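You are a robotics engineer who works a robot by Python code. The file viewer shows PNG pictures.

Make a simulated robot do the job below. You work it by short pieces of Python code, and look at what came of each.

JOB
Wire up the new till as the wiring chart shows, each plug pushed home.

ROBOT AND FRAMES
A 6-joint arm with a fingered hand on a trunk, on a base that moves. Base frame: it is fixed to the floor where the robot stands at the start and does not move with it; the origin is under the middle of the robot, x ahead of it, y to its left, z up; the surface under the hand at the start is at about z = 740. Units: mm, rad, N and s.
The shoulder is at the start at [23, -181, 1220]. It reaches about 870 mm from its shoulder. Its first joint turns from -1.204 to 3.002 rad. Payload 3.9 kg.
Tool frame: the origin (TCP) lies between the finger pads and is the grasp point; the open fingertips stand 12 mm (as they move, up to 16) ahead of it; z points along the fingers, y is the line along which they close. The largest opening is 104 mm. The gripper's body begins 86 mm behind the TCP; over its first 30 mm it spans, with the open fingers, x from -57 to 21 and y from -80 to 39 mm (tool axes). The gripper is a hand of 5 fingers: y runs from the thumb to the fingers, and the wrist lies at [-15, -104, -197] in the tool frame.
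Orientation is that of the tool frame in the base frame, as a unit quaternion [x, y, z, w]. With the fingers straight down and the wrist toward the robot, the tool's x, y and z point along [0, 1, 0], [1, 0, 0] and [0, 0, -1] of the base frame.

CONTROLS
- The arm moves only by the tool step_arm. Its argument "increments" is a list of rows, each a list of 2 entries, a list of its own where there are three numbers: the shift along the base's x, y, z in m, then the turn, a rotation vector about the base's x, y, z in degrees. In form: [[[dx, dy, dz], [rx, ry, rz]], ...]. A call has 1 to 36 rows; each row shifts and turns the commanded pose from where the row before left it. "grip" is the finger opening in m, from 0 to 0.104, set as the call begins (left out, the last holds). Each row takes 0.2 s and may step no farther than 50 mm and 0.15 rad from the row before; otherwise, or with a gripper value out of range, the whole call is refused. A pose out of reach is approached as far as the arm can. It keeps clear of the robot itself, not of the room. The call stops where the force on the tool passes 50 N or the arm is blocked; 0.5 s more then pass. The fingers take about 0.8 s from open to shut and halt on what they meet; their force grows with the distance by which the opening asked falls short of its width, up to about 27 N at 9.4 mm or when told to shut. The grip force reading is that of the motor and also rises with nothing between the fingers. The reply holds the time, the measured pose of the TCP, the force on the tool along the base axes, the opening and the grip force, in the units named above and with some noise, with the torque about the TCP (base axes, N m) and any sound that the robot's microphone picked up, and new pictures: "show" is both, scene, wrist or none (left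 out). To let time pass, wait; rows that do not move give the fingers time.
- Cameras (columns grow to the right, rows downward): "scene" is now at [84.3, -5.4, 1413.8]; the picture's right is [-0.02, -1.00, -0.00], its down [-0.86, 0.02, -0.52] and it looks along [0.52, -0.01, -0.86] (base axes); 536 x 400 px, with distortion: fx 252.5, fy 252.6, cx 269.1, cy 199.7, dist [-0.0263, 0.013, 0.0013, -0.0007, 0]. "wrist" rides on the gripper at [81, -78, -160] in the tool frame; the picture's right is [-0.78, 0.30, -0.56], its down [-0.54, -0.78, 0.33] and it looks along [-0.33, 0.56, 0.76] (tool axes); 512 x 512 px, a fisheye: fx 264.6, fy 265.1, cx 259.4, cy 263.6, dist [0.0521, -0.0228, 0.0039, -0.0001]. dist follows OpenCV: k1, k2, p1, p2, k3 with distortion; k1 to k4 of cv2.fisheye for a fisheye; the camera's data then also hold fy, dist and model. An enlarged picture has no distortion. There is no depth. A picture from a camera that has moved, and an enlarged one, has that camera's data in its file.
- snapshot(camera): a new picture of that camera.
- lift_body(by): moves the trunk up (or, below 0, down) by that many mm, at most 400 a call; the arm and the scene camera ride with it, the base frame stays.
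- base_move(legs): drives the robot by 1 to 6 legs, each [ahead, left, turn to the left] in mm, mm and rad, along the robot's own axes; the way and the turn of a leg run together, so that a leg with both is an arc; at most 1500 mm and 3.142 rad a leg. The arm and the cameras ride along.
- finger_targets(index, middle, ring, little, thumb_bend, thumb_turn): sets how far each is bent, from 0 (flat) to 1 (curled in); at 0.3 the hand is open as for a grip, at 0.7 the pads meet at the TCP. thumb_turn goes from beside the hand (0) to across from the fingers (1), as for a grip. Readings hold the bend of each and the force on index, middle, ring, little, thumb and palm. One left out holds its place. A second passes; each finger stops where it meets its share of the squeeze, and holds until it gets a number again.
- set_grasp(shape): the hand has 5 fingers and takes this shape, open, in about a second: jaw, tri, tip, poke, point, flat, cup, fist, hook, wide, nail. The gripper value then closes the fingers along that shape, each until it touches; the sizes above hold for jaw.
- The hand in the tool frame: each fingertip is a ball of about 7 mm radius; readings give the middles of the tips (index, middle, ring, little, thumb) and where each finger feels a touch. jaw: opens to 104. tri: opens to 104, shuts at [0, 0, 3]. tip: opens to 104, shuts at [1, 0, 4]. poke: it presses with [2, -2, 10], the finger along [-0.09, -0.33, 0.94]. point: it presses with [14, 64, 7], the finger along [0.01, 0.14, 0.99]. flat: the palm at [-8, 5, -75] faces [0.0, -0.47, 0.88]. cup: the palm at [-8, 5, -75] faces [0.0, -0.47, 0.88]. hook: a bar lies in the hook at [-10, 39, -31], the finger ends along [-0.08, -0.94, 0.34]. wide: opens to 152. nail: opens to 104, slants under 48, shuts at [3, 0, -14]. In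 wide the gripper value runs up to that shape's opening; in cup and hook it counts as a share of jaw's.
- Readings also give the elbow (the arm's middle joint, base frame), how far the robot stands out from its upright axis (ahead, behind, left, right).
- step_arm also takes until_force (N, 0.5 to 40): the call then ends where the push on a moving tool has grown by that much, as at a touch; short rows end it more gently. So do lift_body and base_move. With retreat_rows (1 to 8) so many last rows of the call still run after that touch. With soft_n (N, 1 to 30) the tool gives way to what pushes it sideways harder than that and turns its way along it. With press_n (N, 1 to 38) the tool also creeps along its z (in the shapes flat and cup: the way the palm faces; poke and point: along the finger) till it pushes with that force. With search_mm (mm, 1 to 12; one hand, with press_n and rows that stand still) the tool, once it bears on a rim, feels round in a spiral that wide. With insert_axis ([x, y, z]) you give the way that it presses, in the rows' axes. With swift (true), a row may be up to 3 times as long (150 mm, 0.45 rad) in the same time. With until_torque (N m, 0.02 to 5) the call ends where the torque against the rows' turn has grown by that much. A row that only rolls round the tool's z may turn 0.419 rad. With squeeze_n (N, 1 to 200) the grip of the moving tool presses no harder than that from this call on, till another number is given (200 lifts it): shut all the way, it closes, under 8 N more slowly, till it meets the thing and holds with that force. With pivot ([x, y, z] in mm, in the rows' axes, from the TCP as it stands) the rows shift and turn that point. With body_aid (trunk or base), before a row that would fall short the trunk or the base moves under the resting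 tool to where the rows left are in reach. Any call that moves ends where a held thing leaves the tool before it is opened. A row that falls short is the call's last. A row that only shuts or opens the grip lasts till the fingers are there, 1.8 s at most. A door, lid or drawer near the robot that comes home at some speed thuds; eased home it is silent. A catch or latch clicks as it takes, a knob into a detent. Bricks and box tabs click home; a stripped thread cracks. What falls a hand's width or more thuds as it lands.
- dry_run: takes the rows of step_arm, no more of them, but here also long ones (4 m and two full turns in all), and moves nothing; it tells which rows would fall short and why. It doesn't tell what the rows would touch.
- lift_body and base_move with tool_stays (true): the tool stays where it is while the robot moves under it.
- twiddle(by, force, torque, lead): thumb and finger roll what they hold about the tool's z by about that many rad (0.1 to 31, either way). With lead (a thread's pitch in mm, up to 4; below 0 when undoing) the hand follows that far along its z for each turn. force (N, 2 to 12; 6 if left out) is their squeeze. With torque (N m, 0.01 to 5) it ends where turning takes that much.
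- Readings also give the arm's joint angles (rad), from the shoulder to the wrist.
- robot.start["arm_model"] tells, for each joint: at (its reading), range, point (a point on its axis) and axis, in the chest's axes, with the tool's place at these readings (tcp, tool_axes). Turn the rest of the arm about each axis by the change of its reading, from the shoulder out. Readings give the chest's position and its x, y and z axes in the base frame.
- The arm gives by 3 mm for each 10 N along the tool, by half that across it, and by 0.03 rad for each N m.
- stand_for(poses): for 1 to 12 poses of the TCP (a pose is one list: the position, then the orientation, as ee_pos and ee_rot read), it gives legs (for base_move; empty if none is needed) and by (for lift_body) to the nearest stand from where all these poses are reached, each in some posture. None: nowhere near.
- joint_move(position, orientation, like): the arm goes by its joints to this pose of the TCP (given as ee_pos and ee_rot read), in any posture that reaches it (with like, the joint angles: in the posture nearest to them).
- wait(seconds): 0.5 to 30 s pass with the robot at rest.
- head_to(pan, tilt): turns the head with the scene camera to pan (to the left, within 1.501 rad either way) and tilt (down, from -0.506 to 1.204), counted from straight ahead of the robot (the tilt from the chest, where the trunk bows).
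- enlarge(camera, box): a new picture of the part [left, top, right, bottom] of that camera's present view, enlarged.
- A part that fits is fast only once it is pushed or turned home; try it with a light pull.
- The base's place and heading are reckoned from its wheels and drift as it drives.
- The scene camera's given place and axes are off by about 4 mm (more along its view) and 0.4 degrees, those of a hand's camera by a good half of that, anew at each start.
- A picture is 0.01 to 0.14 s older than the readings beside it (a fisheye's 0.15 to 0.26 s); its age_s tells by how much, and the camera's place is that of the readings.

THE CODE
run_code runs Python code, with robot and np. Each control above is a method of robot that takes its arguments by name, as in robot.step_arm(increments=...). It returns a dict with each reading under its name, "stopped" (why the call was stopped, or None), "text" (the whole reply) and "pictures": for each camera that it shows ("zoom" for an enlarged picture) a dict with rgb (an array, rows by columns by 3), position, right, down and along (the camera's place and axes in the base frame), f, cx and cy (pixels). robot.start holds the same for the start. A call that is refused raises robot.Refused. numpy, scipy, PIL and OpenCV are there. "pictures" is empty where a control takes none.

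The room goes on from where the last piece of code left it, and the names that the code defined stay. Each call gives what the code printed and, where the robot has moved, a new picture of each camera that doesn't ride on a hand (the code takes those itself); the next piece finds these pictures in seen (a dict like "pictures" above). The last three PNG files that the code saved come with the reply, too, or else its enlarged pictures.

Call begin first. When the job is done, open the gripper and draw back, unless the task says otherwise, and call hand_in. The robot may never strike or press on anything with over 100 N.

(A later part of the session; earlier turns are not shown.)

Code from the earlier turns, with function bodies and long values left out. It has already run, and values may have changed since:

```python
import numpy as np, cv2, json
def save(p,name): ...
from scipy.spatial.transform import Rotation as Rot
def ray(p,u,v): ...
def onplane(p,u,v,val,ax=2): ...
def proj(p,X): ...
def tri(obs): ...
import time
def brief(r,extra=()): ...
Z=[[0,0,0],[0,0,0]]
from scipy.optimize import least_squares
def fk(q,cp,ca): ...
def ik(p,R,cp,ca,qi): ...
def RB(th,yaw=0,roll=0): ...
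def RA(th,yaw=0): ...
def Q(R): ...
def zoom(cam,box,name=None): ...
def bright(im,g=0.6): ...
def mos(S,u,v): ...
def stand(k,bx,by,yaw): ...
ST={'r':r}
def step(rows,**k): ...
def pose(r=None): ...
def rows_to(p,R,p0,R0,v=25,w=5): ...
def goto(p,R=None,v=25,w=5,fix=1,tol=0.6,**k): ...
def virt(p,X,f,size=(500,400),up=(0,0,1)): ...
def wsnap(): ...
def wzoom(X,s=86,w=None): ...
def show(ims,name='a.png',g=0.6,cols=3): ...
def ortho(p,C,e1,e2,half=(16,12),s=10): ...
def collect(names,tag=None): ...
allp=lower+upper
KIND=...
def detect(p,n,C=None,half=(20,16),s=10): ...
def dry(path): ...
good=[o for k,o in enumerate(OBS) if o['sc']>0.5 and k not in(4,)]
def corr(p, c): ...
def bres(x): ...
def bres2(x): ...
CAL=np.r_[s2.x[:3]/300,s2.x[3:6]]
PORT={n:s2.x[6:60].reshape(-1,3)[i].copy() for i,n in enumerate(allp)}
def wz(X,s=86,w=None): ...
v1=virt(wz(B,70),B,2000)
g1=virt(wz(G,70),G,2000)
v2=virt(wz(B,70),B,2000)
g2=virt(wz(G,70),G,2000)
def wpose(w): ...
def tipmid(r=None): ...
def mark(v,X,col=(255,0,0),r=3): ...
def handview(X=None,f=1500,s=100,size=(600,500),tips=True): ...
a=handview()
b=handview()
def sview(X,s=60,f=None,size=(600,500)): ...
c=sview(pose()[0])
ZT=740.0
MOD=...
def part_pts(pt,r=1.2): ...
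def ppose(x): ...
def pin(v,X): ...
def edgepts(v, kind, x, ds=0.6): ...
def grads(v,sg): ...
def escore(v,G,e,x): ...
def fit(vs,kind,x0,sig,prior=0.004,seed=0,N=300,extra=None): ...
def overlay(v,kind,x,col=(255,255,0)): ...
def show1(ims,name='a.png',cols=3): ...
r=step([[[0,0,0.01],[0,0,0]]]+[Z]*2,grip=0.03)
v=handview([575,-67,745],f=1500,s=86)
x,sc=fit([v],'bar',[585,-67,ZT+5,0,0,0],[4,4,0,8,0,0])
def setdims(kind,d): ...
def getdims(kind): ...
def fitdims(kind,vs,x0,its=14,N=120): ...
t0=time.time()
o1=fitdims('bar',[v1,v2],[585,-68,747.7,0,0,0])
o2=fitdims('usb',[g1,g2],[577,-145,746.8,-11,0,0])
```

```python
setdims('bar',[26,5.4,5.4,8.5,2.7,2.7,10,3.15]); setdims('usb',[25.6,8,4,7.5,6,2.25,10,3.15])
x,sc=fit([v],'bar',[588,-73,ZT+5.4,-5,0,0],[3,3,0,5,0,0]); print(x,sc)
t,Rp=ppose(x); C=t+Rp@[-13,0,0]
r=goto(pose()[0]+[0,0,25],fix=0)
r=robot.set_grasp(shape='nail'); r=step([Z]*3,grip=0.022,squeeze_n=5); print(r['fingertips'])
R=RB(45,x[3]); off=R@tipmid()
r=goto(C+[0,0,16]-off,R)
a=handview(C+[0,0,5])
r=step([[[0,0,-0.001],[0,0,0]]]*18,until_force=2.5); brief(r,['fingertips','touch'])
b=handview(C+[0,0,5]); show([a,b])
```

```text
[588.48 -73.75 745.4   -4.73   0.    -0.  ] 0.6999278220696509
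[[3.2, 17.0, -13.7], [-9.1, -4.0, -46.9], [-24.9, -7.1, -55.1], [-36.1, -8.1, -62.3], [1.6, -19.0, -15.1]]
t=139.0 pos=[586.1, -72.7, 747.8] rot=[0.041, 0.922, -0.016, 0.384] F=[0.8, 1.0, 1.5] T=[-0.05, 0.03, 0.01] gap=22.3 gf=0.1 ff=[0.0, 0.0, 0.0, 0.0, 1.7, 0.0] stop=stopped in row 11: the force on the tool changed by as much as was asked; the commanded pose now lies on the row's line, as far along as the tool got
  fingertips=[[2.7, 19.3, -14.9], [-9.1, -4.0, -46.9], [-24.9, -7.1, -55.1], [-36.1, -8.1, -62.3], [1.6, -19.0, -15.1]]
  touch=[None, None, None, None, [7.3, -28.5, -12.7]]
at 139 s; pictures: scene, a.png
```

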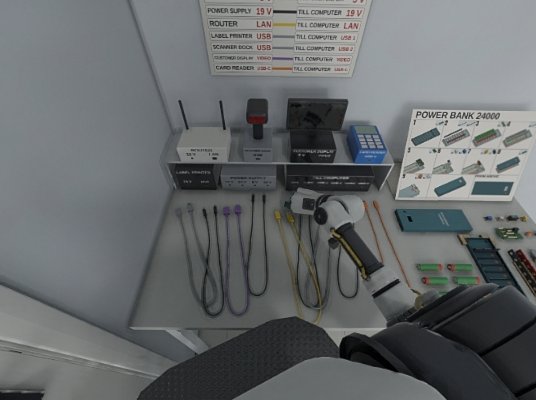

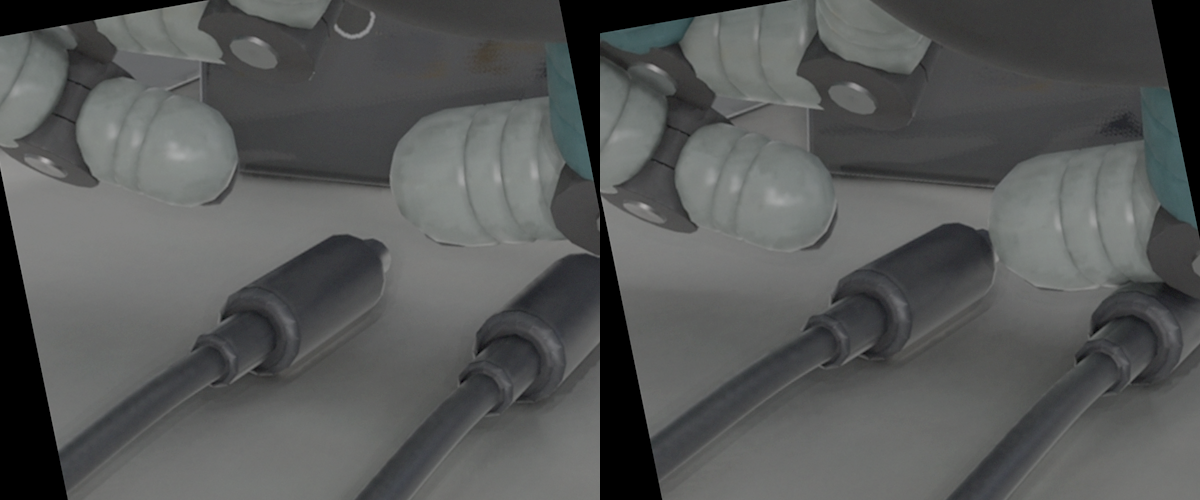

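```python
r=step([[[0,0,0.02],[0,0,0]]]*2+[Z])
r=robot.set_grasp(shape='tip'); r=step([Z]*4,grip=0.02)
TIP=np.array([0.3,-1.0,3.0])
def locate(kind,x0,sig=(4,4,0,6,0,0)):
    t,Rp=ppose(x0); c=t+Rp@[-13,0,0]
    v=handview(c,f=1500,s=90); x,sc=fit([v],kind,x0,sig); return x,sc,v
r=goto(C+[0,0,28]-R@TIP,R); robot.wait(seconds=0.5)
x,sc,v=locate('bar',x,(2,2,0,3,0,0)); print(x,sc)
t,Rp=ppose(x); C=t+Rp@[-12,0,0]; R=RB(45,x[3])
r=goto(C+[0,0,10]-R@TIP,R)
r=step([[[0,0,-0.001],[0,0,0]]]*14,until_force=2.5); brief(r,['fingertips','touch'])
r=step([Z]*6,grip=0.0,squeeze_n=4); brief(r,['fingertips','touch','mean force'])
a=handview()
r=step([[[0,0,0.004],[0,0,0]]]*3+[Z]*2); brief(r,['fingertips','touch','mean force'])
b=handview()
r=robot.wait(seconds=10); brief(r,['fingertips','touch','mean force'])
c=handview(); show([a,b,c])
```

```text
[585.   -76.67 745.4   -5.57   0.     0.  ] 0.7347592149953918
t=149.0 pos=[572.5, -75.4, 750.8] rot=[0.045, 0.923, -0.015, 0.382] F=[0.7, -0.9, 2.7] T=[0.02, -0.03, -0.04] gap=19.9 gf=0.1 ff=[2.0, 0.0, 0.1, 0.0, 0.7, 0.1] stop=stopped in row 9: the force on the tool changed by as much as was asked; the commanded pose now lies on the row's line, as far along as the tool got
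  fingertips=[[0.7, 16.7, 4.3], [-9.1, -4.0, -46.9], [-24.9, -7.1, -55.1], [-37.6, -7.3, -62.3], [-1.2, -17.2, 2.8]]
  touch=[[3.4, 18.3, 13.1], None, None, None, [2.9, -21.7, 11.2]]
t=150.5 pos=[571.7, -74.4, 753.3] rot=[0.046, 0.922, -0.014, 0.383] F=[-0.4, 0.3, 3.6] T=[0.02, -0.04, 0.04] gap=1.8 gf=4.0 ff=[7.3, 0.2, 0.0, 0.0, 4.7, 0.0] stop=None
  fingertips=[[1.0, 9.8, 4.6], [-8.5, -3.8, -54.4], [-24.5, -7.6, -61.5], [-36.3, -8.1, -66.5], [0.4, -11.2, 3.0]]
  touch=[[3.3, 6.8, 8.5], None, None, None, [1.9, -5.4, 5.3]]
  mean force=[0.14, 0.66, 3.43]
t=151.6 pos=[570.6, -74.0, 761.8] rot=[0.045, 0.923, -0.016, 0.383] F=[-0.5, 0.4, 0.7] T=[-0.01, 0.01, 0.02] gap=1.0 gf=2.8 ff=[3.5, 0.0, 0.0, 0.1, 3.5, 0.0] stop=None
  fingertips=[[1.0, 9.8, 4.6], [-8.8, -3.2, -53.9], [-24.5, -5.6, -60.9], [-37.2, -6.9, -66.6], [0.0, -11.1, 3.9]]
  touch=[[2.4, 3.8, 6.0], None, None, None, [2.4, -5.9, 5.8]]
  mean force=[0.26, -0.08, 0.19]
t=161.6 pos=[570.7, -73.9, 761.7] rot=[0.045, 0.923, -0.016, 0.383] F=[-0.2, 0.0, 0.8] T=[-0.06, -0.02, -0.01] gap=1.1 gf=2.8 ff=[3.6, 0.0, 0.0, 0.2, 3.7, 0.0] stop=None
  fingertips=[[1.0, 9.8, 4.6], [-9.0, -2.6, -52.9], [-24.5, -5.6, -60.9], [-37.2, -6.9, -66.6], [0.0, -11.1, 3.9]]
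  touch=[[1.7, 3.9, 5.6], None, None, None, [2.4, -5.8, 5.3]]
  mean force=[-0.08, -0.02, -0.12]
at 162 s; pictures: scene, a.png
```

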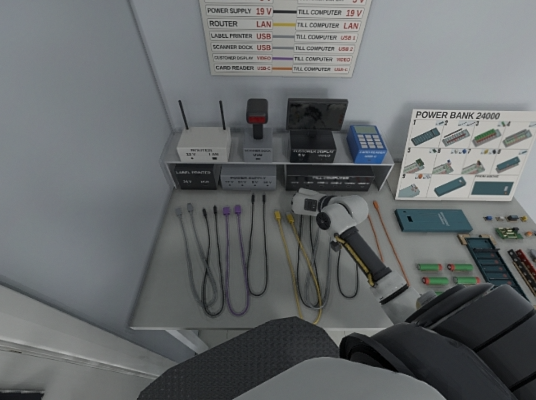

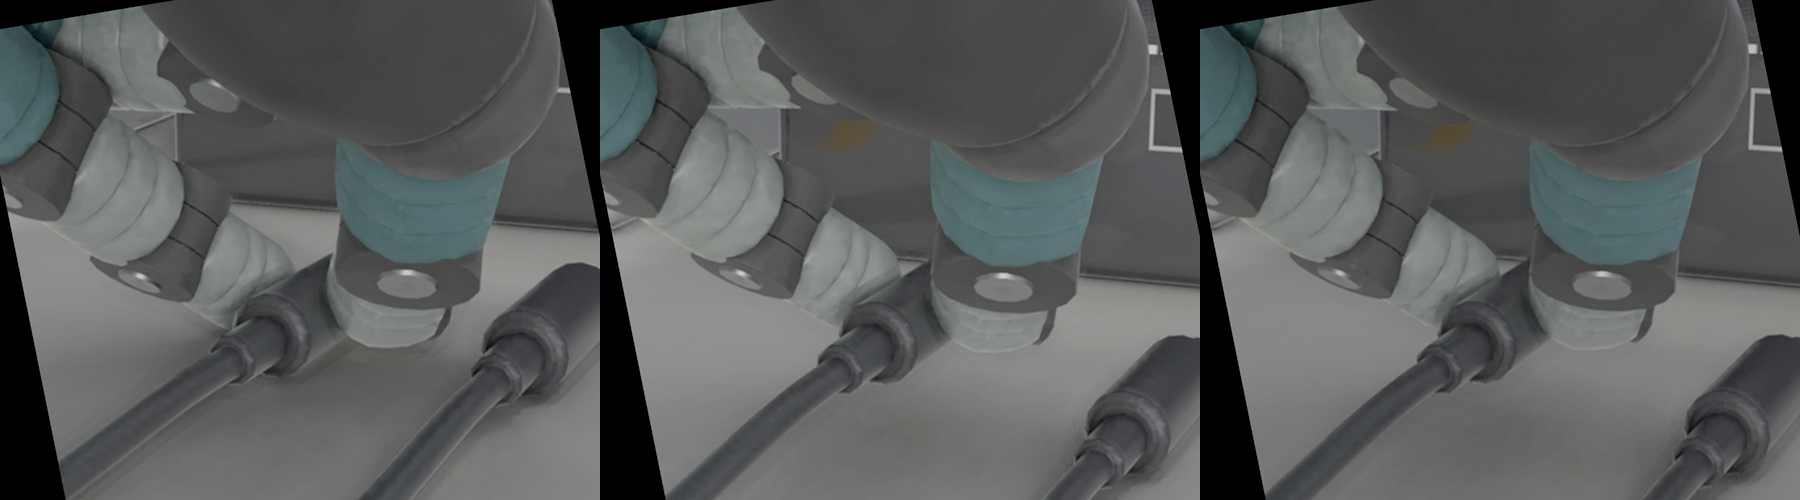

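```python
TPL={};USED=set()
def hp(im):
    g=np.log(im.astype(np.float32).mean(2)+10); return cv2.GaussianBlur(g,(0,0),1.0)-cv2.GaussianBlur(g,(0,0),12)
LOFF=np.array([0,0,16.])
def learn(n,z,X):
    im=ortho(z,X+LOFF,[0,-1,0],[0,0,-1],half=(17,7),s=8); return im
cand={}
for o in good:
    d=np.linalg.norm(o['z']['position']-o['X']); im=learn(o['n'],o['z'],o['X'])
    if (im.sum(2)==0).mean()>0.001: continue
    cand.setdefault(o['n'],[]).append((d,im))
for n,c in cand.items():
    H=[hp(im).ravel() for d,im in c]; Cc=np.corrcoef(H) if len(H)>1 else np.ones((1,1))
    k=np.argmax(np.median(Cc,1)-np.array([d for d,_ in c])/2000); TPL[n]=c[k][1]
def matchlabel(z,n):
    im=ortho(z,PORT[n]+LOFF,[0,-1,0],[0,0,-1],half=(22,12),s=8)
    m=cv2.matchTemplate(hp(im),hp(TPL[n]),cv2.TM_CCOEFF_NORMED); j,i=np.unravel_index(m.argmax(),m.shape); s=m.max()
    if not(0<j<m.shape[0]-1 and 0<i<m.shape[1]-1): return None,0
    di=0.5*(m[j,i-1]-m[j,i+1])/(m[j,i-1]-2*s+m[j,i+1]); dj=0.5*(m[j-1,i]-m[j+1,i])/(m[j-1,i]-2*s+m[j+1,i])
    return proj(z,PORT[n]+LOFF+[0,-(i+di-40)/8,-(j+dj-40)/8]),float(s)
def register(w,maxn=6,verbose=True,st=1.5,sr=0.003):
    wc=corr(w,CAL); L=[]; cnt=0
    for n in sorted(allp,key=lambda n:np.linalg.norm(PORT[n]-wc['position'])):
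        X=PORT[n]+[0,0,8]; u,v=proj(wc,X)
        if np.hypot(u-259,v-263)>240 or np.linalg.norm(X-wc['position'])>400 or cnt>=maxn: continue
        if v>215 and u>285 and v<370+(u-285)*0.8 and v>215+(u-350)*0.7: continue
        z=wz(X,72,w); got=False
        if n not in USED:
            uv,Xd,sc=detect(z,n,half=(13,10))
            if sc>0.55 and np.linalg.norm(Xd-PORT[n])<5: L.append((n,PORT[n],ray(z,*uv)[1])); got=True
        if n in TPL:
            uv,sc=matchlabel(z,n)
            if sc>0.8: L.append((n+'*',PORT[n]+LOFF,ray(z,*uv)[1])); got=True
        cnt+=got
    o=wc['position']
    if not L: print('no landmarks'); return o,np.zeros(6)
    Pp=np.array([l[1] for l in L]);D=np.array([l[2] for l in L])
    def f(x): return np.r_[np.cross(Pp-o-x[3:],Rot.from_rotvec(x[:3]*sr).apply(D)).ravel()/0.08,x[:3],x[3:]/st]
    s=least_squares(f,np.zeros(6),loss='soft_l1',f_scale=2); E=np.linalg.norm(f(s.x)[:-6].reshape(-1,3),axis=1)*0.08
    if verbose: print(' reg',' '.join(f'{l[0]}:{e:.2f}' for l,e in zip(L,E)),np.degrees(s.x[:3]*sr),s.x[3:])
    return o,np.r_[s.x[:3]*sr,s.x[3:]]
def regpt(reg,X):
    o,c=reg; return Rot.from_rotvec(c[:3]).apply(np.array(X)-o)+o+c[3:]
def inhand(kind,rel,sig=(1.5,1,2,4,8,0),roll0=0,w=None):
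    # rel: last plug pose in the tool frame (t,R)
    w=w or wsnap(); p0,R0=wpose(w); X=p0+R0@[8,0,-5]
    v=virt(wz(X,86,w),X,1700,(600,500),up=R0@[-0.707,0,-0.707])
    r=robot.wait(seconds=0.5) if False else ST['r']; f=np.array(r['fingertips'])
    th=p0+R0@(f[4]+[-0.8,0,-0.8]); u=pin(v,th); rad=7.6*1700/np.linalg.norm(th-v['position'])
    m=np.ones(v['rgb'].shape[:2],np.float32); cv2.circle(m,(int(u[0]),int(u[1])),int(rad),0,-1); cv2.rectangle(m,(int(u[0]-rad),0),(600,int(u[1])),0,-1); cv2.rectangle(m,(int(u[0]),0),(600,int(u[1]+rad)),0,-1)
    v['mask']=m
    t=p0+R0@rel[0]; Rp=R0@rel[1]; e=Rot.from_matrix(Rp).as_euler('ZYX',degrees=True)
    if kind=='bar': e[2]=0
    c0=t+Rp@[-13,0,0]
    def conv(y): 
        Rr=Rot.from_euler('ZYX',y[3:],degrees=True).as_matrix(); return np.r_[y[:3]+Rr@[13,0,0],y[3:]]
    y,sc=fitc([v],kind,np.r_[c0,e],sig,conv); x=conv(y)
    t,Rp=ppose(x); im=overlay(v,kind,x); im[cv2.Canny((m*255).astype(np.uint8),50,100)>0]=(255,0,0)
    return dict(x=x,t=t,R=Rp,sc=sc,im=im,rel=(R0.T@(t-p0),R0.T@Rp),w=w,p0=p0,R0=R0,v=v)
def fitc(vs,kind,x0,sig,conv,prior=0.004,seed=0,N=300):
    rng=np.random.default_rng(seed); x0=np.array(x0,float); sig=np.array(sig,float); act=sig>0
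    mu=x0.copy(); Cv=np.diag(sig**2+1e-12)
    for sg,its in [(5,4),(3,4),(1.6,7)]:
        Gs=[grads(v,sg) for v in vs]
        for it in range(its):
            es=[edgepts(v,kind,conv(mu)) for v in vs]
            X=rng.multivariate_normal(mu,Cv,N if it or sg<5 else 6*N); X[0]=mu
            S=np.array([np.mean([escore(v,G,e,conv(x)) for v,G,e in zip(vs,Gs,es)])-prior*(((x-x0)[act]/sig[act])**2).sum() for x in X])
            el=X[np.argsort(-S)[:N//10]]; d=el-mu; mu=0.5*el[:10].mean(0)+0.5*el.mean(0); Cv=d.T@d/len(el)+np.diag((0.01*sig)**2+1e-12)
    return mu,S.max()
Rp0=RB(45).T
rel=(np.array([2.2,-0.8,5.5])+Rp0@[12,0,0],Rp0)
r=goto([612,-53,775],RB(45),v=10,fix=0); brief(r,['fingertips','touch'])
r=robot.wait(seconds=0.6); ST['r']=r
h=inhand('bar',rel); reg=register(h['w'])
print(h['x'],h['sc'],h['rel'][0],'tip',regpt(reg,h['t']+h['R']@[9,0,0]),PORT['T19'])
show1([h['im'],bright(virt(h['w'],[647,-53,775],500,(600,500))['rgb'])]); show(list(TPL.values()),'b.png',cols=6)
```

```text
t=163.0 pos=[613.6, -53.7, 776.5] rot=[0.004, 0.924, -0.002, 0.381] F=[0.6, 0.2, -0.5] T=[-0.01, 0.01, -0.03] gap=1.1 gf=3.3 ff=[3.6, 0.0, 0.0, 0.0, 3.6, 0.1] stop=None
  fingertips=[[1.0, 9.8, 4.6], [-9.0, -2.6, -52.9], [-24.5, -5.6, -60.9], [-37.2, -6.9, -66.6], [0.0, -11.1, 3.9]]
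  touch=[[1.8, 4.6, 5.8], None, None, None, [2.7, -5.9, 4.7]]
 reg TU1:0.24 TU1*:0.27 TLAN:0.24 TLAN*:0.25 SUSB:0.26 SUSB*:0.15 P24:0.14 P24*:0.21 P12:0.17 P12*:0.20 [-0.05 -0.08 -0.06] [ 0.52  0.2  -0.63]
[625.43 -52.82 768.12   7.4    4.91  -0.  ] 0.3913780694323128 [-1.39  0.98 15.85] tip [635.02 -51.73 766.93] [647.32 -53.48 769.78]
at 164 s; pictures: scene, a.png, b.png
```

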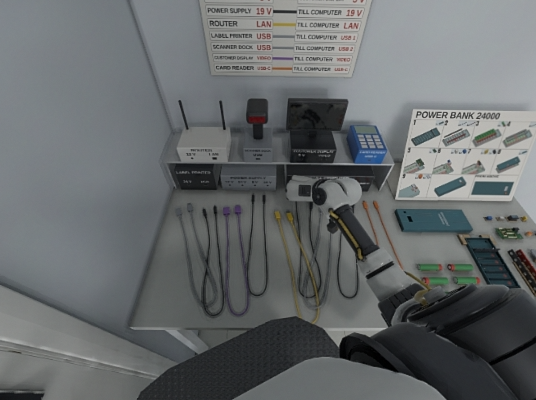

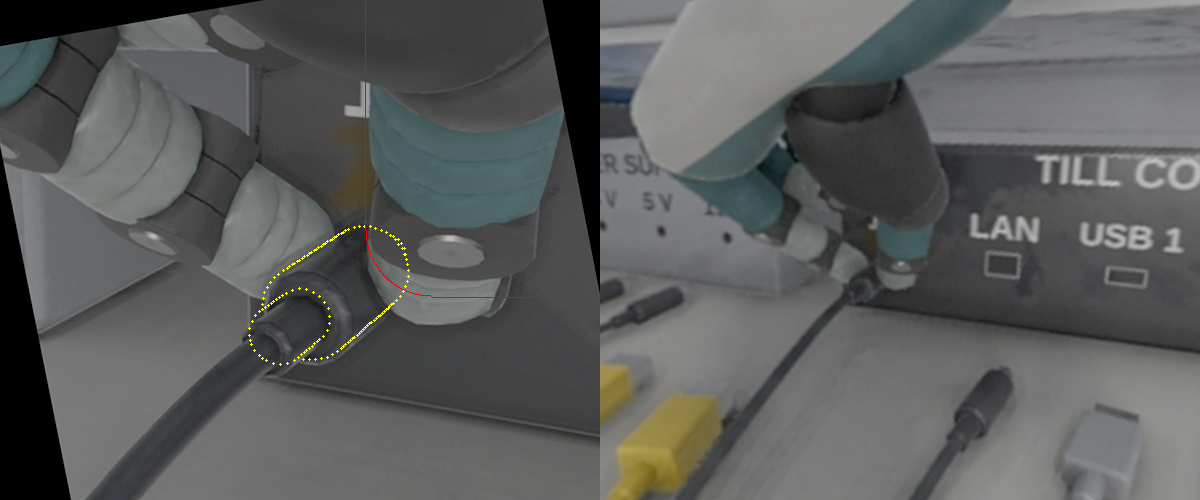

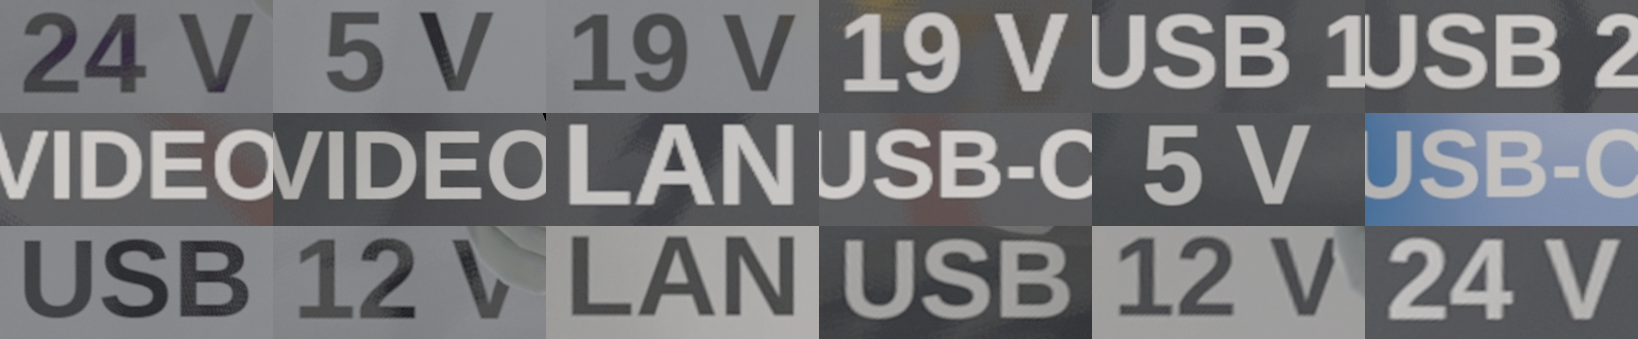

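```python
def stretch(im,lo=2,hi=85):
    g=im.astype(np.float32); m=g.mean(2); a,b=np.percentile(m[m>0],[lo,hi]); return (255*np.clip((g-a*0.8)/(b-a*0.8),0,1)**0.7).astype(np.uint8)
TS=0.06
def escore(v,G,e,x):
    t,R=ppose(x); a=pin(v,e[:,:3]@R.T+t); b=pin(v,(e[:,:3]+0.2*e[:,3:6])@R.T+t); d=b-a; L=np.linalg.norm(d,axis=1)+1e-6
    nx,ny=-d[:,1]/L,d[:,0]/L; m=a.astype(np.float32).reshape(1,-1,2)
    gx=cv2.remap(G[0],m[...,0],m[...,1],cv2.INTER_LINEAR)[0]; gy=cv2.remap(G[1],m[...,0],m[...,1],cv2.INTER_LINEAR)[0]
    gn=np.linalg.norm(gx*nx[:,None]+gy*ny[:,None],axis=1); gt=np.linalg.norm(-gx*ny[:,None]+gy*nx[:,None],axis=1)
    s=np.clip(gn-gt,0,None); s=s/(s+TS)
    w=e[:,6]*np.minimum(L/L.max()*1.5,1)
    if 'mask' in v:
        mk=cv2.remap(v['mask'],m[...,0],m[...,1],cv2.INTER_LINEAR)[0]; s=s*mk+0.4*(1-mk)
    return (s*w).sum()/w.sum()
def ov2(v,kind,x):
    im=stretch(v['rgb']).copy(); e=edgepts(v,kind,x,ds=1.0); t,R=ppose(x)
    for u in pin(v,e[:,:3]@R.T+t): cv2.circle(im,(int(round(u[0])),int(round(u[1]))),1,(255,0,0),-1)
    return im
v=h['v']; X=h['t']+h['R']@[-20,0,0]
vv=virt(wz(X,48),X,3000,(600,500))
th=h['p0']+h['R0']@[0.5,-11.1,4.5]; u=pin(vv,th); rad=7.8*3000/np.linalg.norm(th-vv['position'])
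m=np.ones((500,600),np.float32); cv2.circle(m,(int(u[0]),int(u[1])),int(rad),0,-1); cv2.rectangle(m,(int(u[0]-rad),0),(600,int(u[1])),0,-1); vv['mask']=m
def conv(y): 
    Rr=Rot.from_euler('ZYX',y[3:],degrees=True).as_matrix(); return np.r_[y[:3]+Rr@[13,0,0],y[3:]]
ims=[stretch(vv['rgb'])]
for seed in range(2):
    y,sc=fitc([vv],'bar',[613.5,-54.5,769,0,-3,0],(1.5,1.2,2,5,8,0),conv,prior=0.002,seed=seed,N=400); print(y,sc); ims.append(ov2(vv,'bar',conv(y)))
show1(ims)
```

```text
[614.17 -54.28 767.99   5.43   4.41   0.  ] 0.5504695218978326
[613.21 -53.84 767.57  10.32   8.66  -0.  ] 0.5440170079210943
at 164 s; pictures: a.png
```

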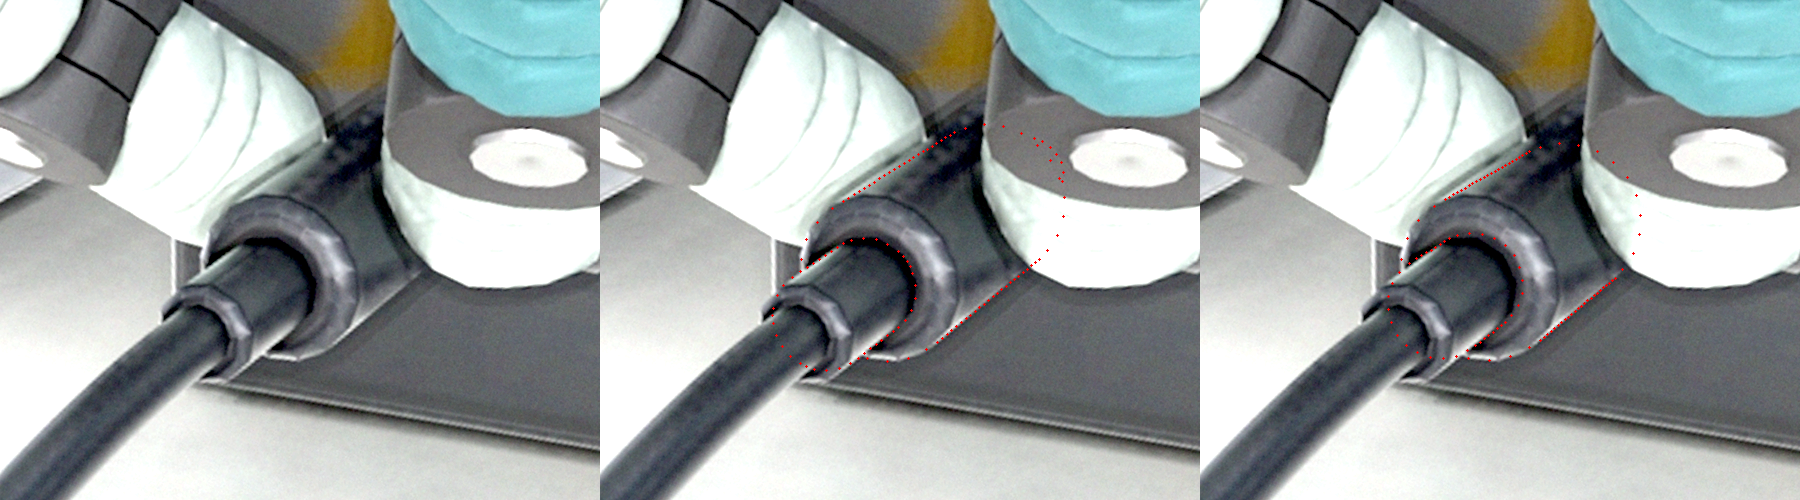

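```python
_edge0=edgepts
def edgepts(v,kind,x,ds=0.6):
    e=_edge0(v,kind,x,ds); t,R=ppose(x); cam=R.T@(v['position']-t)
    if cam[0]>-60: return e
    ph=np.arctan2(cam[2],cam[1]); add=[]
    def arc(xc,r,half,w):
        n=int(2*half*r/ds)
        for q in np.linspace(ph-half,ph+half,n): add.append([xc,r*np.cos(q),r*np.sin(q),0,-np.sin(q),np.cos(q),w])
    b,_,s=MOD[kind]
    if kind=='bar': arc(b[1]+1.2,b[3],1.55,1.5)
    arc(s[1]+0.8,s[3],1.55,2.0); arc(s[1],2.0,1.5,2.0)
    # drop the part of the relief's outline that the cable hides
    q=np.arctan2(e[:,2],e[:,1]); hid=(e[:,0]<s[1]+1)&(np.cos(q-ph)<-0.8)
    return np.vstack([e[~hid],np.array(add)])
ims=[]
for seed in range(2):
    y,sc=fitc([vv],'bar',[613.5,-54.5,769,0,-1,0],(1.5,1.2,2,4,6,0),conv,prior=0.002,seed=seed,N=400); print(y,sc,conv(y)[:3]+ppose(y)[1]@[9,0,0]); ims.append(ov2(vv,'bar',conv(y)))
def from2(v,a,b,la,lb,ypin):
    oa,da=ray(v,*a);ob,db=ray(v,*b)
    def f(y):
        t,R=ppose(conv(np.r_[y,0])); return np.r_[pin(v,t+R@[la,0,0])-a,pin(v,t+R@[lb,0,0])-b,(y[0]-ypin)]
    s=least_squares(f,[613.5,-54.5,769,0,0]); return np.r_[s.x,0]
y=from2(vv,(279.5,278),(207.5,333.5),-24.8,-35.2,613.5); print(y,conv(y)[:3]+ppose(y)[1]@[9,0,0]); ims.append(ov2(vv,'bar',conv(y)))
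show1(ims)
```

```text
[614.38 -55.05 768.7    0.63   0.13  -0.  ] 0.5494736754904869 [636.38 -54.81 768.65]
[614.04 -55.22 768.8    0.64   0.21  -0.  ] 0.5491584649423626 [636.03 -54.98 768.72]
[613.5  -55.7  769.49   0.45  -1.19   0.  ] [635.49 -55.52 769.95]
at 164 s; pictures: a.png
```

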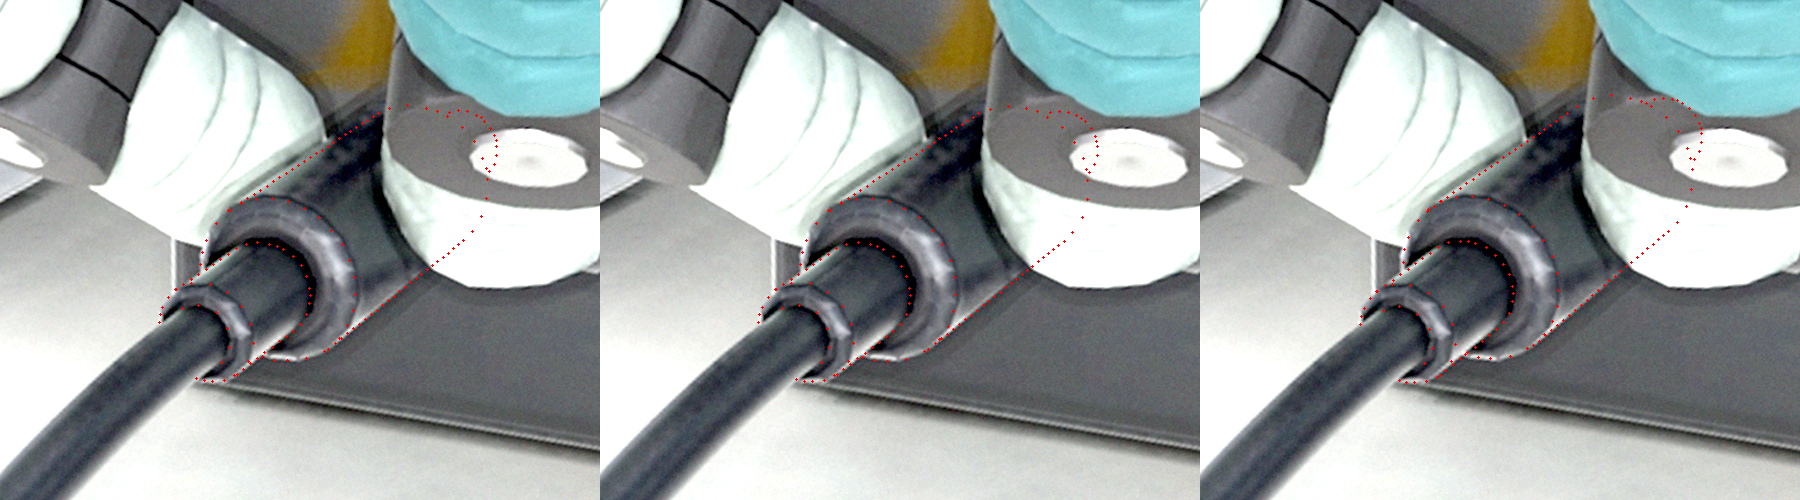

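```python
NOSE=dict(bar=9.5,usb=9.5,vid=9.5,lan=12,usbc=7.5)
def inhand(kind,rel,sig=(1.2,1.2,1.5,3,5,3),w=None):
    w=w or wsnap(); p0,R0=wpose(w)
    t=p0+R0@rel[0]; Rp=R0@rel[1]; X=t+Rp@[-19,0,0]
    F=2600 if kind=='bar' else 2300
    v=virt(wz(X,64,w),X,F,(600,500),up=R0@[-0.707,0,-0.707])
    f=np.array(ST['r']['fingertips'])
    th=p0+R0@(f[4]+[0.4,0,0.4]); u=pin(v,th); rad=7.8*F/np.linalg.norm(th-v['position'])
    m=np.ones(v['rgb'].shape[:2],np.float32); cv2.circle(m,(int(u[0]),int(u[1])),int(rad),0,-1); cv2.rectangle(m,(int(u[0]-rad),0),(600,int(u[1])),0,-1); v['mask']=m
    e=Rot.from_matrix(Rp).as_euler('ZYX',degrees=True); sig=np.array(sig,float)
    if kind=='bar': e[2]=0; sig[5]=0
    res=[fitc([v],kind,np.r_[t+Rp@[-13,0,0],e],sig,conv,prior=0.002,seed=s,N=300) for s in range(2)]
    y,sc=max(res,key=lambda a:a[1]); x=conv(y); t,Rp=ppose(x)
    sp=np.linalg.norm(np.diff([conv(a[0])[:3]+ppose(a[0])[1]@[9,0,0] for a in res],axis=0))
    return dict(x=x,t=t,R=Rp,sc=sc,sp=sp,im=ov2(v,kind,x),rel=(R0.T@(t-p0),R0.T@Rp),w=w,p0=p0,R0=R0,v=v,kind=kind)
def measure(n,rel,**k):
    ST['r']=robot.wait(seconds=0.5); kind=KIND[n]
    h=inhand(kind,rel,**k); reg=register(h['w'],verbose=k.get('verbose',False))
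    h['tip']=regpt(reg,h['t']+h['R']@[NOSE[kind],0,0]); h['err']=PORT[n]-h['tip']; h['reg']=reg
    print(f" meas {n}: port-tip={h['err']} ypr={h['x'][3:]} sc={h['sc']:.2f} sp={h['sp']:.1f} reg={reg[1][3:]} pinch={h['rel'][0]+h['rel'][1]@[-13,0,0]}")
    return h
def nudge(d,n=None,**k):
    d=np.array(d,float); n=n or int(max(1,np.ceil(np.linalg.norm(d)/5)))
    return step([[d/n/1000,[0,0,0]]]*n+[Z],**k)
t,Rp=ppose(conv(np.array([614.0,-55.3,769.0,0.6,-0.3,0]))); rel=(h['R0'].T@(t-h['p0']),h['R0'].T@Rp)
h=measure('T19',rel)
r=nudge(h['err']-[3,0,0]); brief(r)
h=measure('T19',h['rel']); show1([h['im']])
```

```text
meas T19: port-tip=[10.03  1.54  1.68] ypr=[ 0.62  0.31 -0.  ] sc=0.54 sp=0.0 reg=[ 0.44  0.15 -0.46] pinch=[ 6.13 -1.42  7.53]
t=165.0 pos=[620.5, -51.6, 777.2] rot=[0.004, 0.924, -0.002, 0.381] F=[-0.3, -0.2, 0.0] T=[0.0, -0.02, -0.03] gap=1.1 gf=3.3 ff=[3.7, 0.1, 0.0, 0.0, 3.6, 0.0] stop=None
 meas T19: port-tip=[ 3.28  0.38 -1.01] ypr=[ 0.52 -1.31  0.  ] sc=0.53 sp=0.0 reg=[0.84 0.21 0.51] pinch=[ 6.41 -1.98  6.2 ]
at 166 s; pictures: scene, a.png
```

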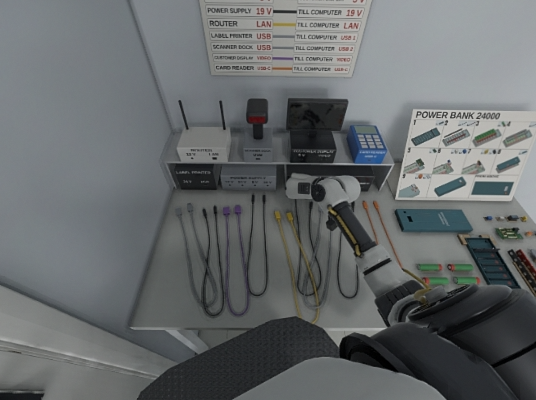

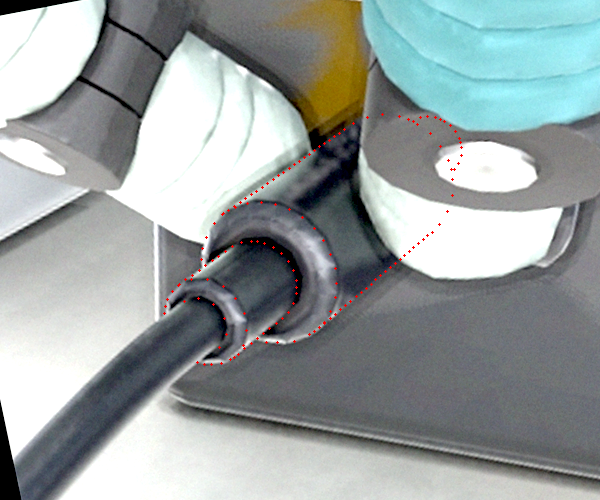

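```python
for i in range(4):
    w=wsnap(); z=wzoom(PORT['TLAN'],72,w); print(w['position'],z['position'],np.round(w['along'],4).tolist(),np.round(z['along'],4).tolist(), detect(corr(z,CAL),'TLAN')[1]-PORT['TLAN'])
reg=register(wsnap(),maxn=10)
reg=register(wsnap(),maxn=10,st=10,sr=0.02)
h=measure('T19',h['rel']);h=measure('T19',h['rel'])
```

```text
[ 448.2 -127.8  834.2] [ 448.2 -127.8  834.2] [0.7777, 0.5507, -0.3035] [0.7777, 0.5507, -0.3035] [ 0.    0.2  -0.71]
[ 448.2 -127.8  834.2] [ 448.2 -127.8  834.2] [0.7777, 0.5507, -0.3035] [0.7777, 0.5507, -0.3035] [ 0.    0.2  -0.71]
[ 448.2 -127.8  834.2] [ 448.2 -127.8  834.2] [0.7777, 0.5507, -0.3035] [0.7777, 0.5507, -0.3035] [ 0.    0.2  -0.71]
[ 448.2 -127.8  834.2] [ 448.2 -127.8  834.2] [0.7777, 0.5507, -0.3035] [0.7777, 0.5507, -0.3035] [ 0.    0.2  -0.71]
 reg TU1:0.19 TU1*:0.31 TLAN:0.20 TLAN*:0.28 SUSB:0.27 SUSB*:0.14 P24:0.18 P24*:0.18 P12:0.17 P12*:0.24 RLAN:0.24 RLAN*:0.46 [ 0.08 -0.03 -0.11] [0.84 0.21 0.51]
 reg TU1:0.19 TU1*:0.31 TLAN:0.20 TLAN*:0.28 SUSB:0.27 SUSB*:0.13 P24:0.18 P24*:0.18 P12:0.17 P12*:0.24 RLAN:0.24 RLAN*:0.46 [ 0.08 -0.03 -0.12] [0.83 0.23 0.5 ]
 meas T19: port-tip=[ 2.91  0.36 -1.03] ypr=[ 0.34 -1.67  0.  ] sc=0.53 sp=0.1 reg=[0.81 0.24 0.61] pinch=[ 6.18 -1.8   6.56]
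 meas T19: port-tip=[ 2.43  0.09 -0.8 ] ypr=[ 0.43 -1.53 -0.  ] sc=0.52 sp=0.5 reg=[0.81 0.26 0.52] pinch=[ 6.   -1.56  7.03]
at 167 s; pictures: scene, 437_zoom.png, 438_zoom.png, 439_zoom.png
```

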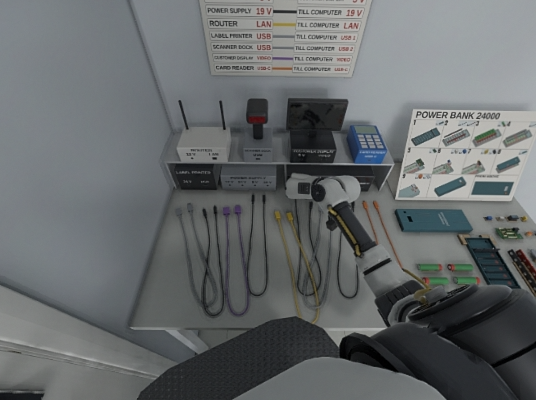

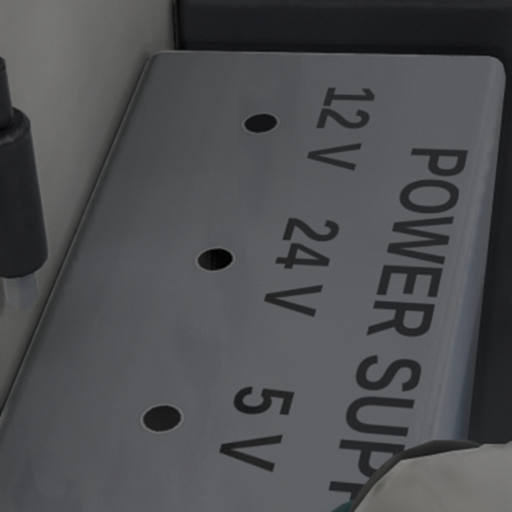

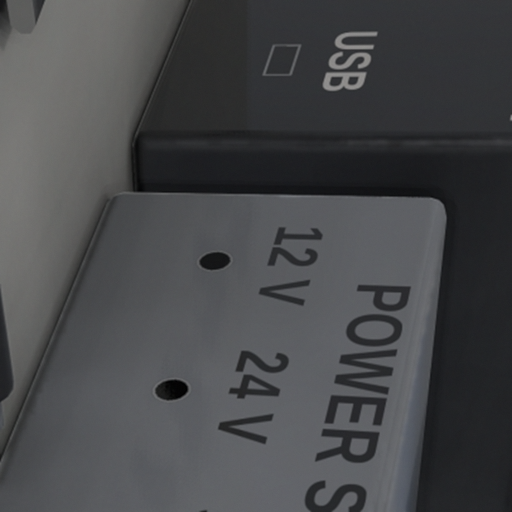

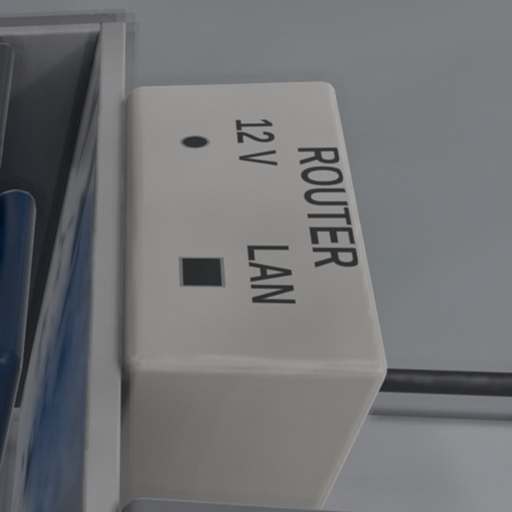

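```python
cand={}
for o in good:
    z=corr(o['z'],CAL); X=onplane(z,*o['uv'],PORT[o['n']][0],0); d=np.linalg.norm(z['position']-X); im=learn(o['n'],z,X)
    if (im.sum(2)==0).mean()>0.001: continue
    cand.setdefault(o['n'],[]).append((d,im))
for n,c in cand.items():
    H=[hp(im).ravel() for d,im in c]; Cc=np.corrcoef(H) if len(H)>1 else np.ones((1,1))
    k=np.argmax(np.median(Cc,1)-np.array([d for d,_ in c])/2000); TPL[n]=c[k][1]
reg=register(wsnap(),maxn=10)
r=nudge([0,0.3,-0.8]); p_a=pose()[0]; brief(r)
r=step([[[0.001,0,0],[0,0,0]]]*12,until_force=3); brief(r,['touch','sound']); print(pose()[0]-p_a)
h=measure('T19',h['rel']); brief(ST['r'],['mean force']); show1([h['im']])
```

```text
reg TU1:0.03 TU1*:0.12 TLAN:0.06 TLAN*:0.05 SUSB:0.15 SUSB*:0.15 P24:0.06 P24*:0.11 P12:0.10 P12*:0.11 RLAN:0.16 RLAN*:0.32 [ 0.09 -0.05 -0.1 ] [0.9  0.19 0.27]
t=167.1 pos=[619.4, -51.1, 775.6] rot=[0.004, 0.924, -0.002, 0.381] F=[0.7, -0.2, 0.0] T=[-0.04, 0.0, 0.0] gap=1.1 gf=3.1 ff=[3.6, 0.0, 0.1, 0.0, 3.6, 0.0] stop=None
t=168.5 pos=[623.2, -50.7, 777.2] rot=[0.004, 0.924, -0.002, 0.381] F=[0.1, -0.1, 0.2] T=[0.0, -0.05, 0.02] gap=2.1 gf=2.8 ff=[0.0, 0.1, 0.0, 0.0, 0.1, 0.0] stop=stopped in row 5: the held thing left the tool; the commanded pose is now the measured one
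  touch=None
  sound=None
[3.8 0.4 1.6]
 meas T19: port-tip=[-1.54  3.24  6.42] ypr=[ 8.4  19.08  0.  ] sc=0.33 sp=0.4 reg=[1.39 0.76 0.08] pinch=[ 2.65 -6.99  7.46]
t=169.2 pos=[623.2, -50.8, 777.1] rot=[0.004, 0.924, -0.002, 0.381] F=[-0.5, 1.0, -0.1] T=[-0.05, -0.02, -0.01] gap=0.0 gf=3.6 ff=[0.1, 0.0, 0.1, 0.1, 0.0, 0.1] stop=None
  mean force=[0.64, -0.15, -0.14]
at 173 s; pictures: scene, a.png
```

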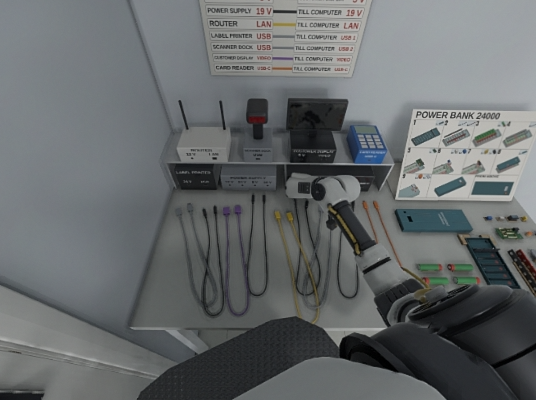

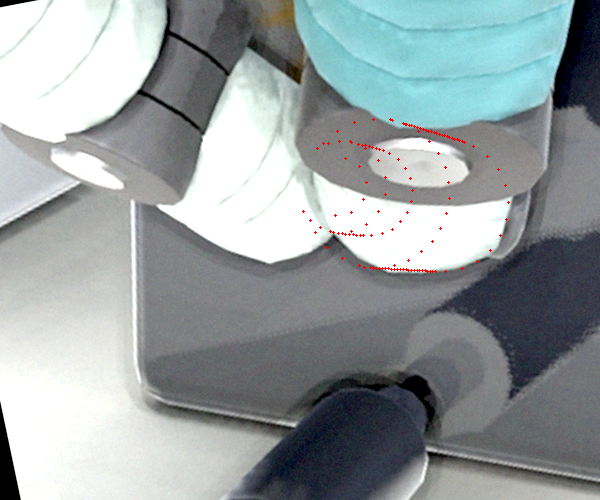

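```python
r=goto([590,-55,790],RB(45),fix=0,grip=0.02); robot.wait(seconds=0.5)
def regview(X,f=1500,s=90,size=(600,500),w=None,reg=None):
    w=w or wsnap(); reg=reg or register(w,verbose=False,maxn=5)
    z=wz(X,s,w); o,c=reg; Rr=Rot.from_rotvec(c[:3]).as_matrix()
    z['position']=z['position']+c[3:]
    for k in('right','down','along'): z[k]=Rr@z[k]
    v=virt(z,X,f,size); v['reg']=reg; return v
va=regview([622,-60,746]); x,sc=fit([va],'bar',[636,-60,746,0,0,0],[4,6,0,10,0,0]); print(x,sc,va['reg'])
w=corr(wsnap(),CAL); top=ortho(w,[540,-80,743],[0,-1,0],[-1,0,0],half=(130,110),s=2.3)
r=goto([590,-110,850],RB(22,0),fix=0); robot.wait(seconds=0.5)
vb=regview([622,-60,746]); x2,sc=fit([va,vb],'bar',x,[2,2,1.5,3,0,0]); print(x2,sc,vb['reg'])
show1([ov2(va,'bar',x2),ov2(vb,'bar',x2),bright(top)])
```

```text
[634.63 -52.42 746.     4.8   -0.    -0.  ] 0.5349690235136486 (array([ 417.62, -134.86,  842.16]), array([-0.  ,  0.  ,  0.  ,  1.44, -0.13,  0.63]))
[636.27 -51.87 745.11   4.4   -0.     0.  ] 0.5260595393409319 (array([ 451.29, -188.55,  966.68]), array([-0.  , -0.  ,  0.  ,  0.69,  0.49, -0.08]))
at 176 s; pictures: scene, a.png
```

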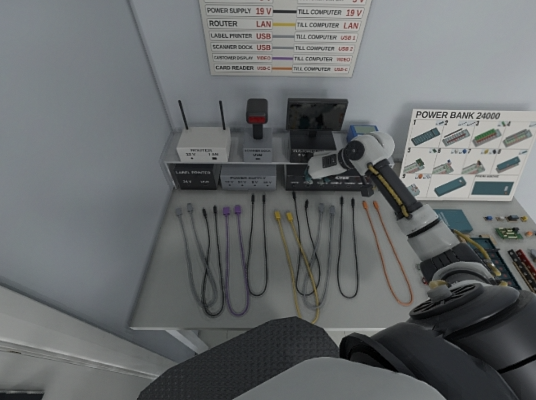

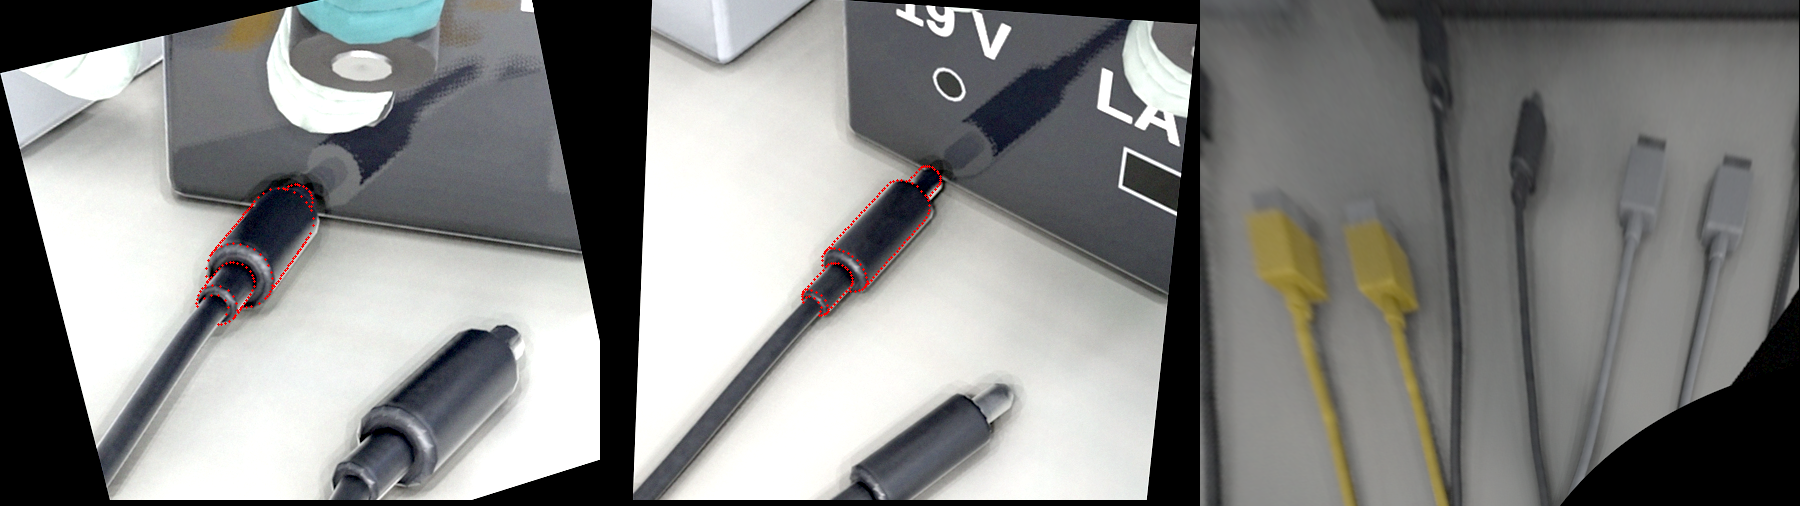

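```python
def topview(c,half=(45,55),s=5,z=742,reg=None,w=None,grid=True):
    w=w or wsnap(); C=np.array([c[0],c[1],z],float); wc=corr(w,CAL)
    cs=np.array([proj(wc,C+[a*half[1],b*half[0],0]) for a in(-1,1) for b in(-1,1)]); lo,hi=cs.min(0),cs.max(0); sz=min(max(hi-lo)+6,500); m=np.clip((lo+hi)/2,sz/2,512-sz/2)
    p=corr(zoom('wrist',[m[0]-sz/2,m[1]-sz/2,m[0]+sz/2,m[1]+sz/2]),CAL) if sz<260 else wc
    if reg is not None:
        o,cc=reg; Rr=Rot.from_rotvec(cc[:3]).as_matrix(); p['position']=p['position']+cc[3:]
        for k in('right','down','along'): p[k]=Rr@p[k]
    im=ortho(p,C,[0,-1,0],[-1,0,0],half=half,s=s); T=dict(im=im,C=C,half=half,s=s)
    g=bright(im).copy()
    if grid:
        for x in range(int(np.ceil((C[0]-half[1])/20))*20,int(C[0]+half[1])+1,20):
            v=int((C[0]+half[1]-x)*s); cv2.line(g,(0,v),(8,v),(255,0,0),1); cv2.putText(g,str(x),(10,v+4),0,0.35,(200,0,0))
        for y in range(int(np.ceil((C[1]-half[0])/20))*20,int(C[1]+half[0])+1,20):
            u=int((C[1]+half[0]-y)*s); cv2.line(g,(u,0),(u,8),(255,0,0),1); cv2.putText(g,str(y),(u-12,20),0,0.35,(200,0,0))
    T['show']=g; return T
def t2p(T,X): return (int(round((T['C'][1]+T['half'][0]-X[1])*T['s'])),int(round((T['C'][0]+T['half'][1]-X[0])*T['s'])))
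def ridge(T,c,yaw0=0,L=22,dy=8):
    g=cv2.GaussianBlur(np.log(T['im'].astype(np.float32)+10),(0,0),1); best=None
    for yaw in np.arange(yaw0-16,yaw0+16.1,0.5):
        a=np.radians(yaw); e=np.array([np.cos(a),np.sin(a)]); n=np.array([-e[1],e[0]])
        ss,tt=np.meshgrid(np.arange(-L,L,0.5),np.arange(-dy-6,dy+6.01,0.2)); P=np.array(c[:2])+ss[...,None]*e+tt[...,None]*n
        u=((T['C'][1]+T['half'][0]-P[...,1])*T['s']).astype(np.float32); v=((T['C'][0]+T['half'][1]-P[...,0])*T['s']).astype(np.float32)
        pr=cv2.remap(g,u,v,cv2.INTER_LINEAR).mean(1); gr=np.gradient(pr,axis=0)
        for k in range(9,14):
            sc=np.minimum(np.linalg.norm(gr[:-2*k],axis=1),np.linalg.norm(gr[2*k:],axis=1))*((gr[:-2*k]*gr[2*k:]).sum(1)<0); sc=sc+0.3*np.linalg.norm(gr[:-2*k]-gr[2*k:],axis=1)*(sc>0); i=sc.argmax()
            if best is None or sc[i]>best[0]: best=(sc[i],yaw,np.array(c[:2])+tt[i+k,0]*n,k*0.4)
    sc,yaw,p,wd=best; a=np.radians(yaw); e=np.array([np.cos(a),np.sin(a)])
    cv2.line(T['show'],t2p(T,p-L*e),t2p(T,p+L*e),(255,0,0),1); print(' ridge',p,yaw,'w',round(wd,1),'sc',round(float(sc),3))
    return p,yaw
T=topview((540,-90),reg=vb['reg']); rp,ryaw=ridge(T,(522,-97),0); show1([T['show']])
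```

```text
ridge [521.53 -90.22] 4.0 w 4.0 sc 0.369
at 176 s; pictures: a.png
```

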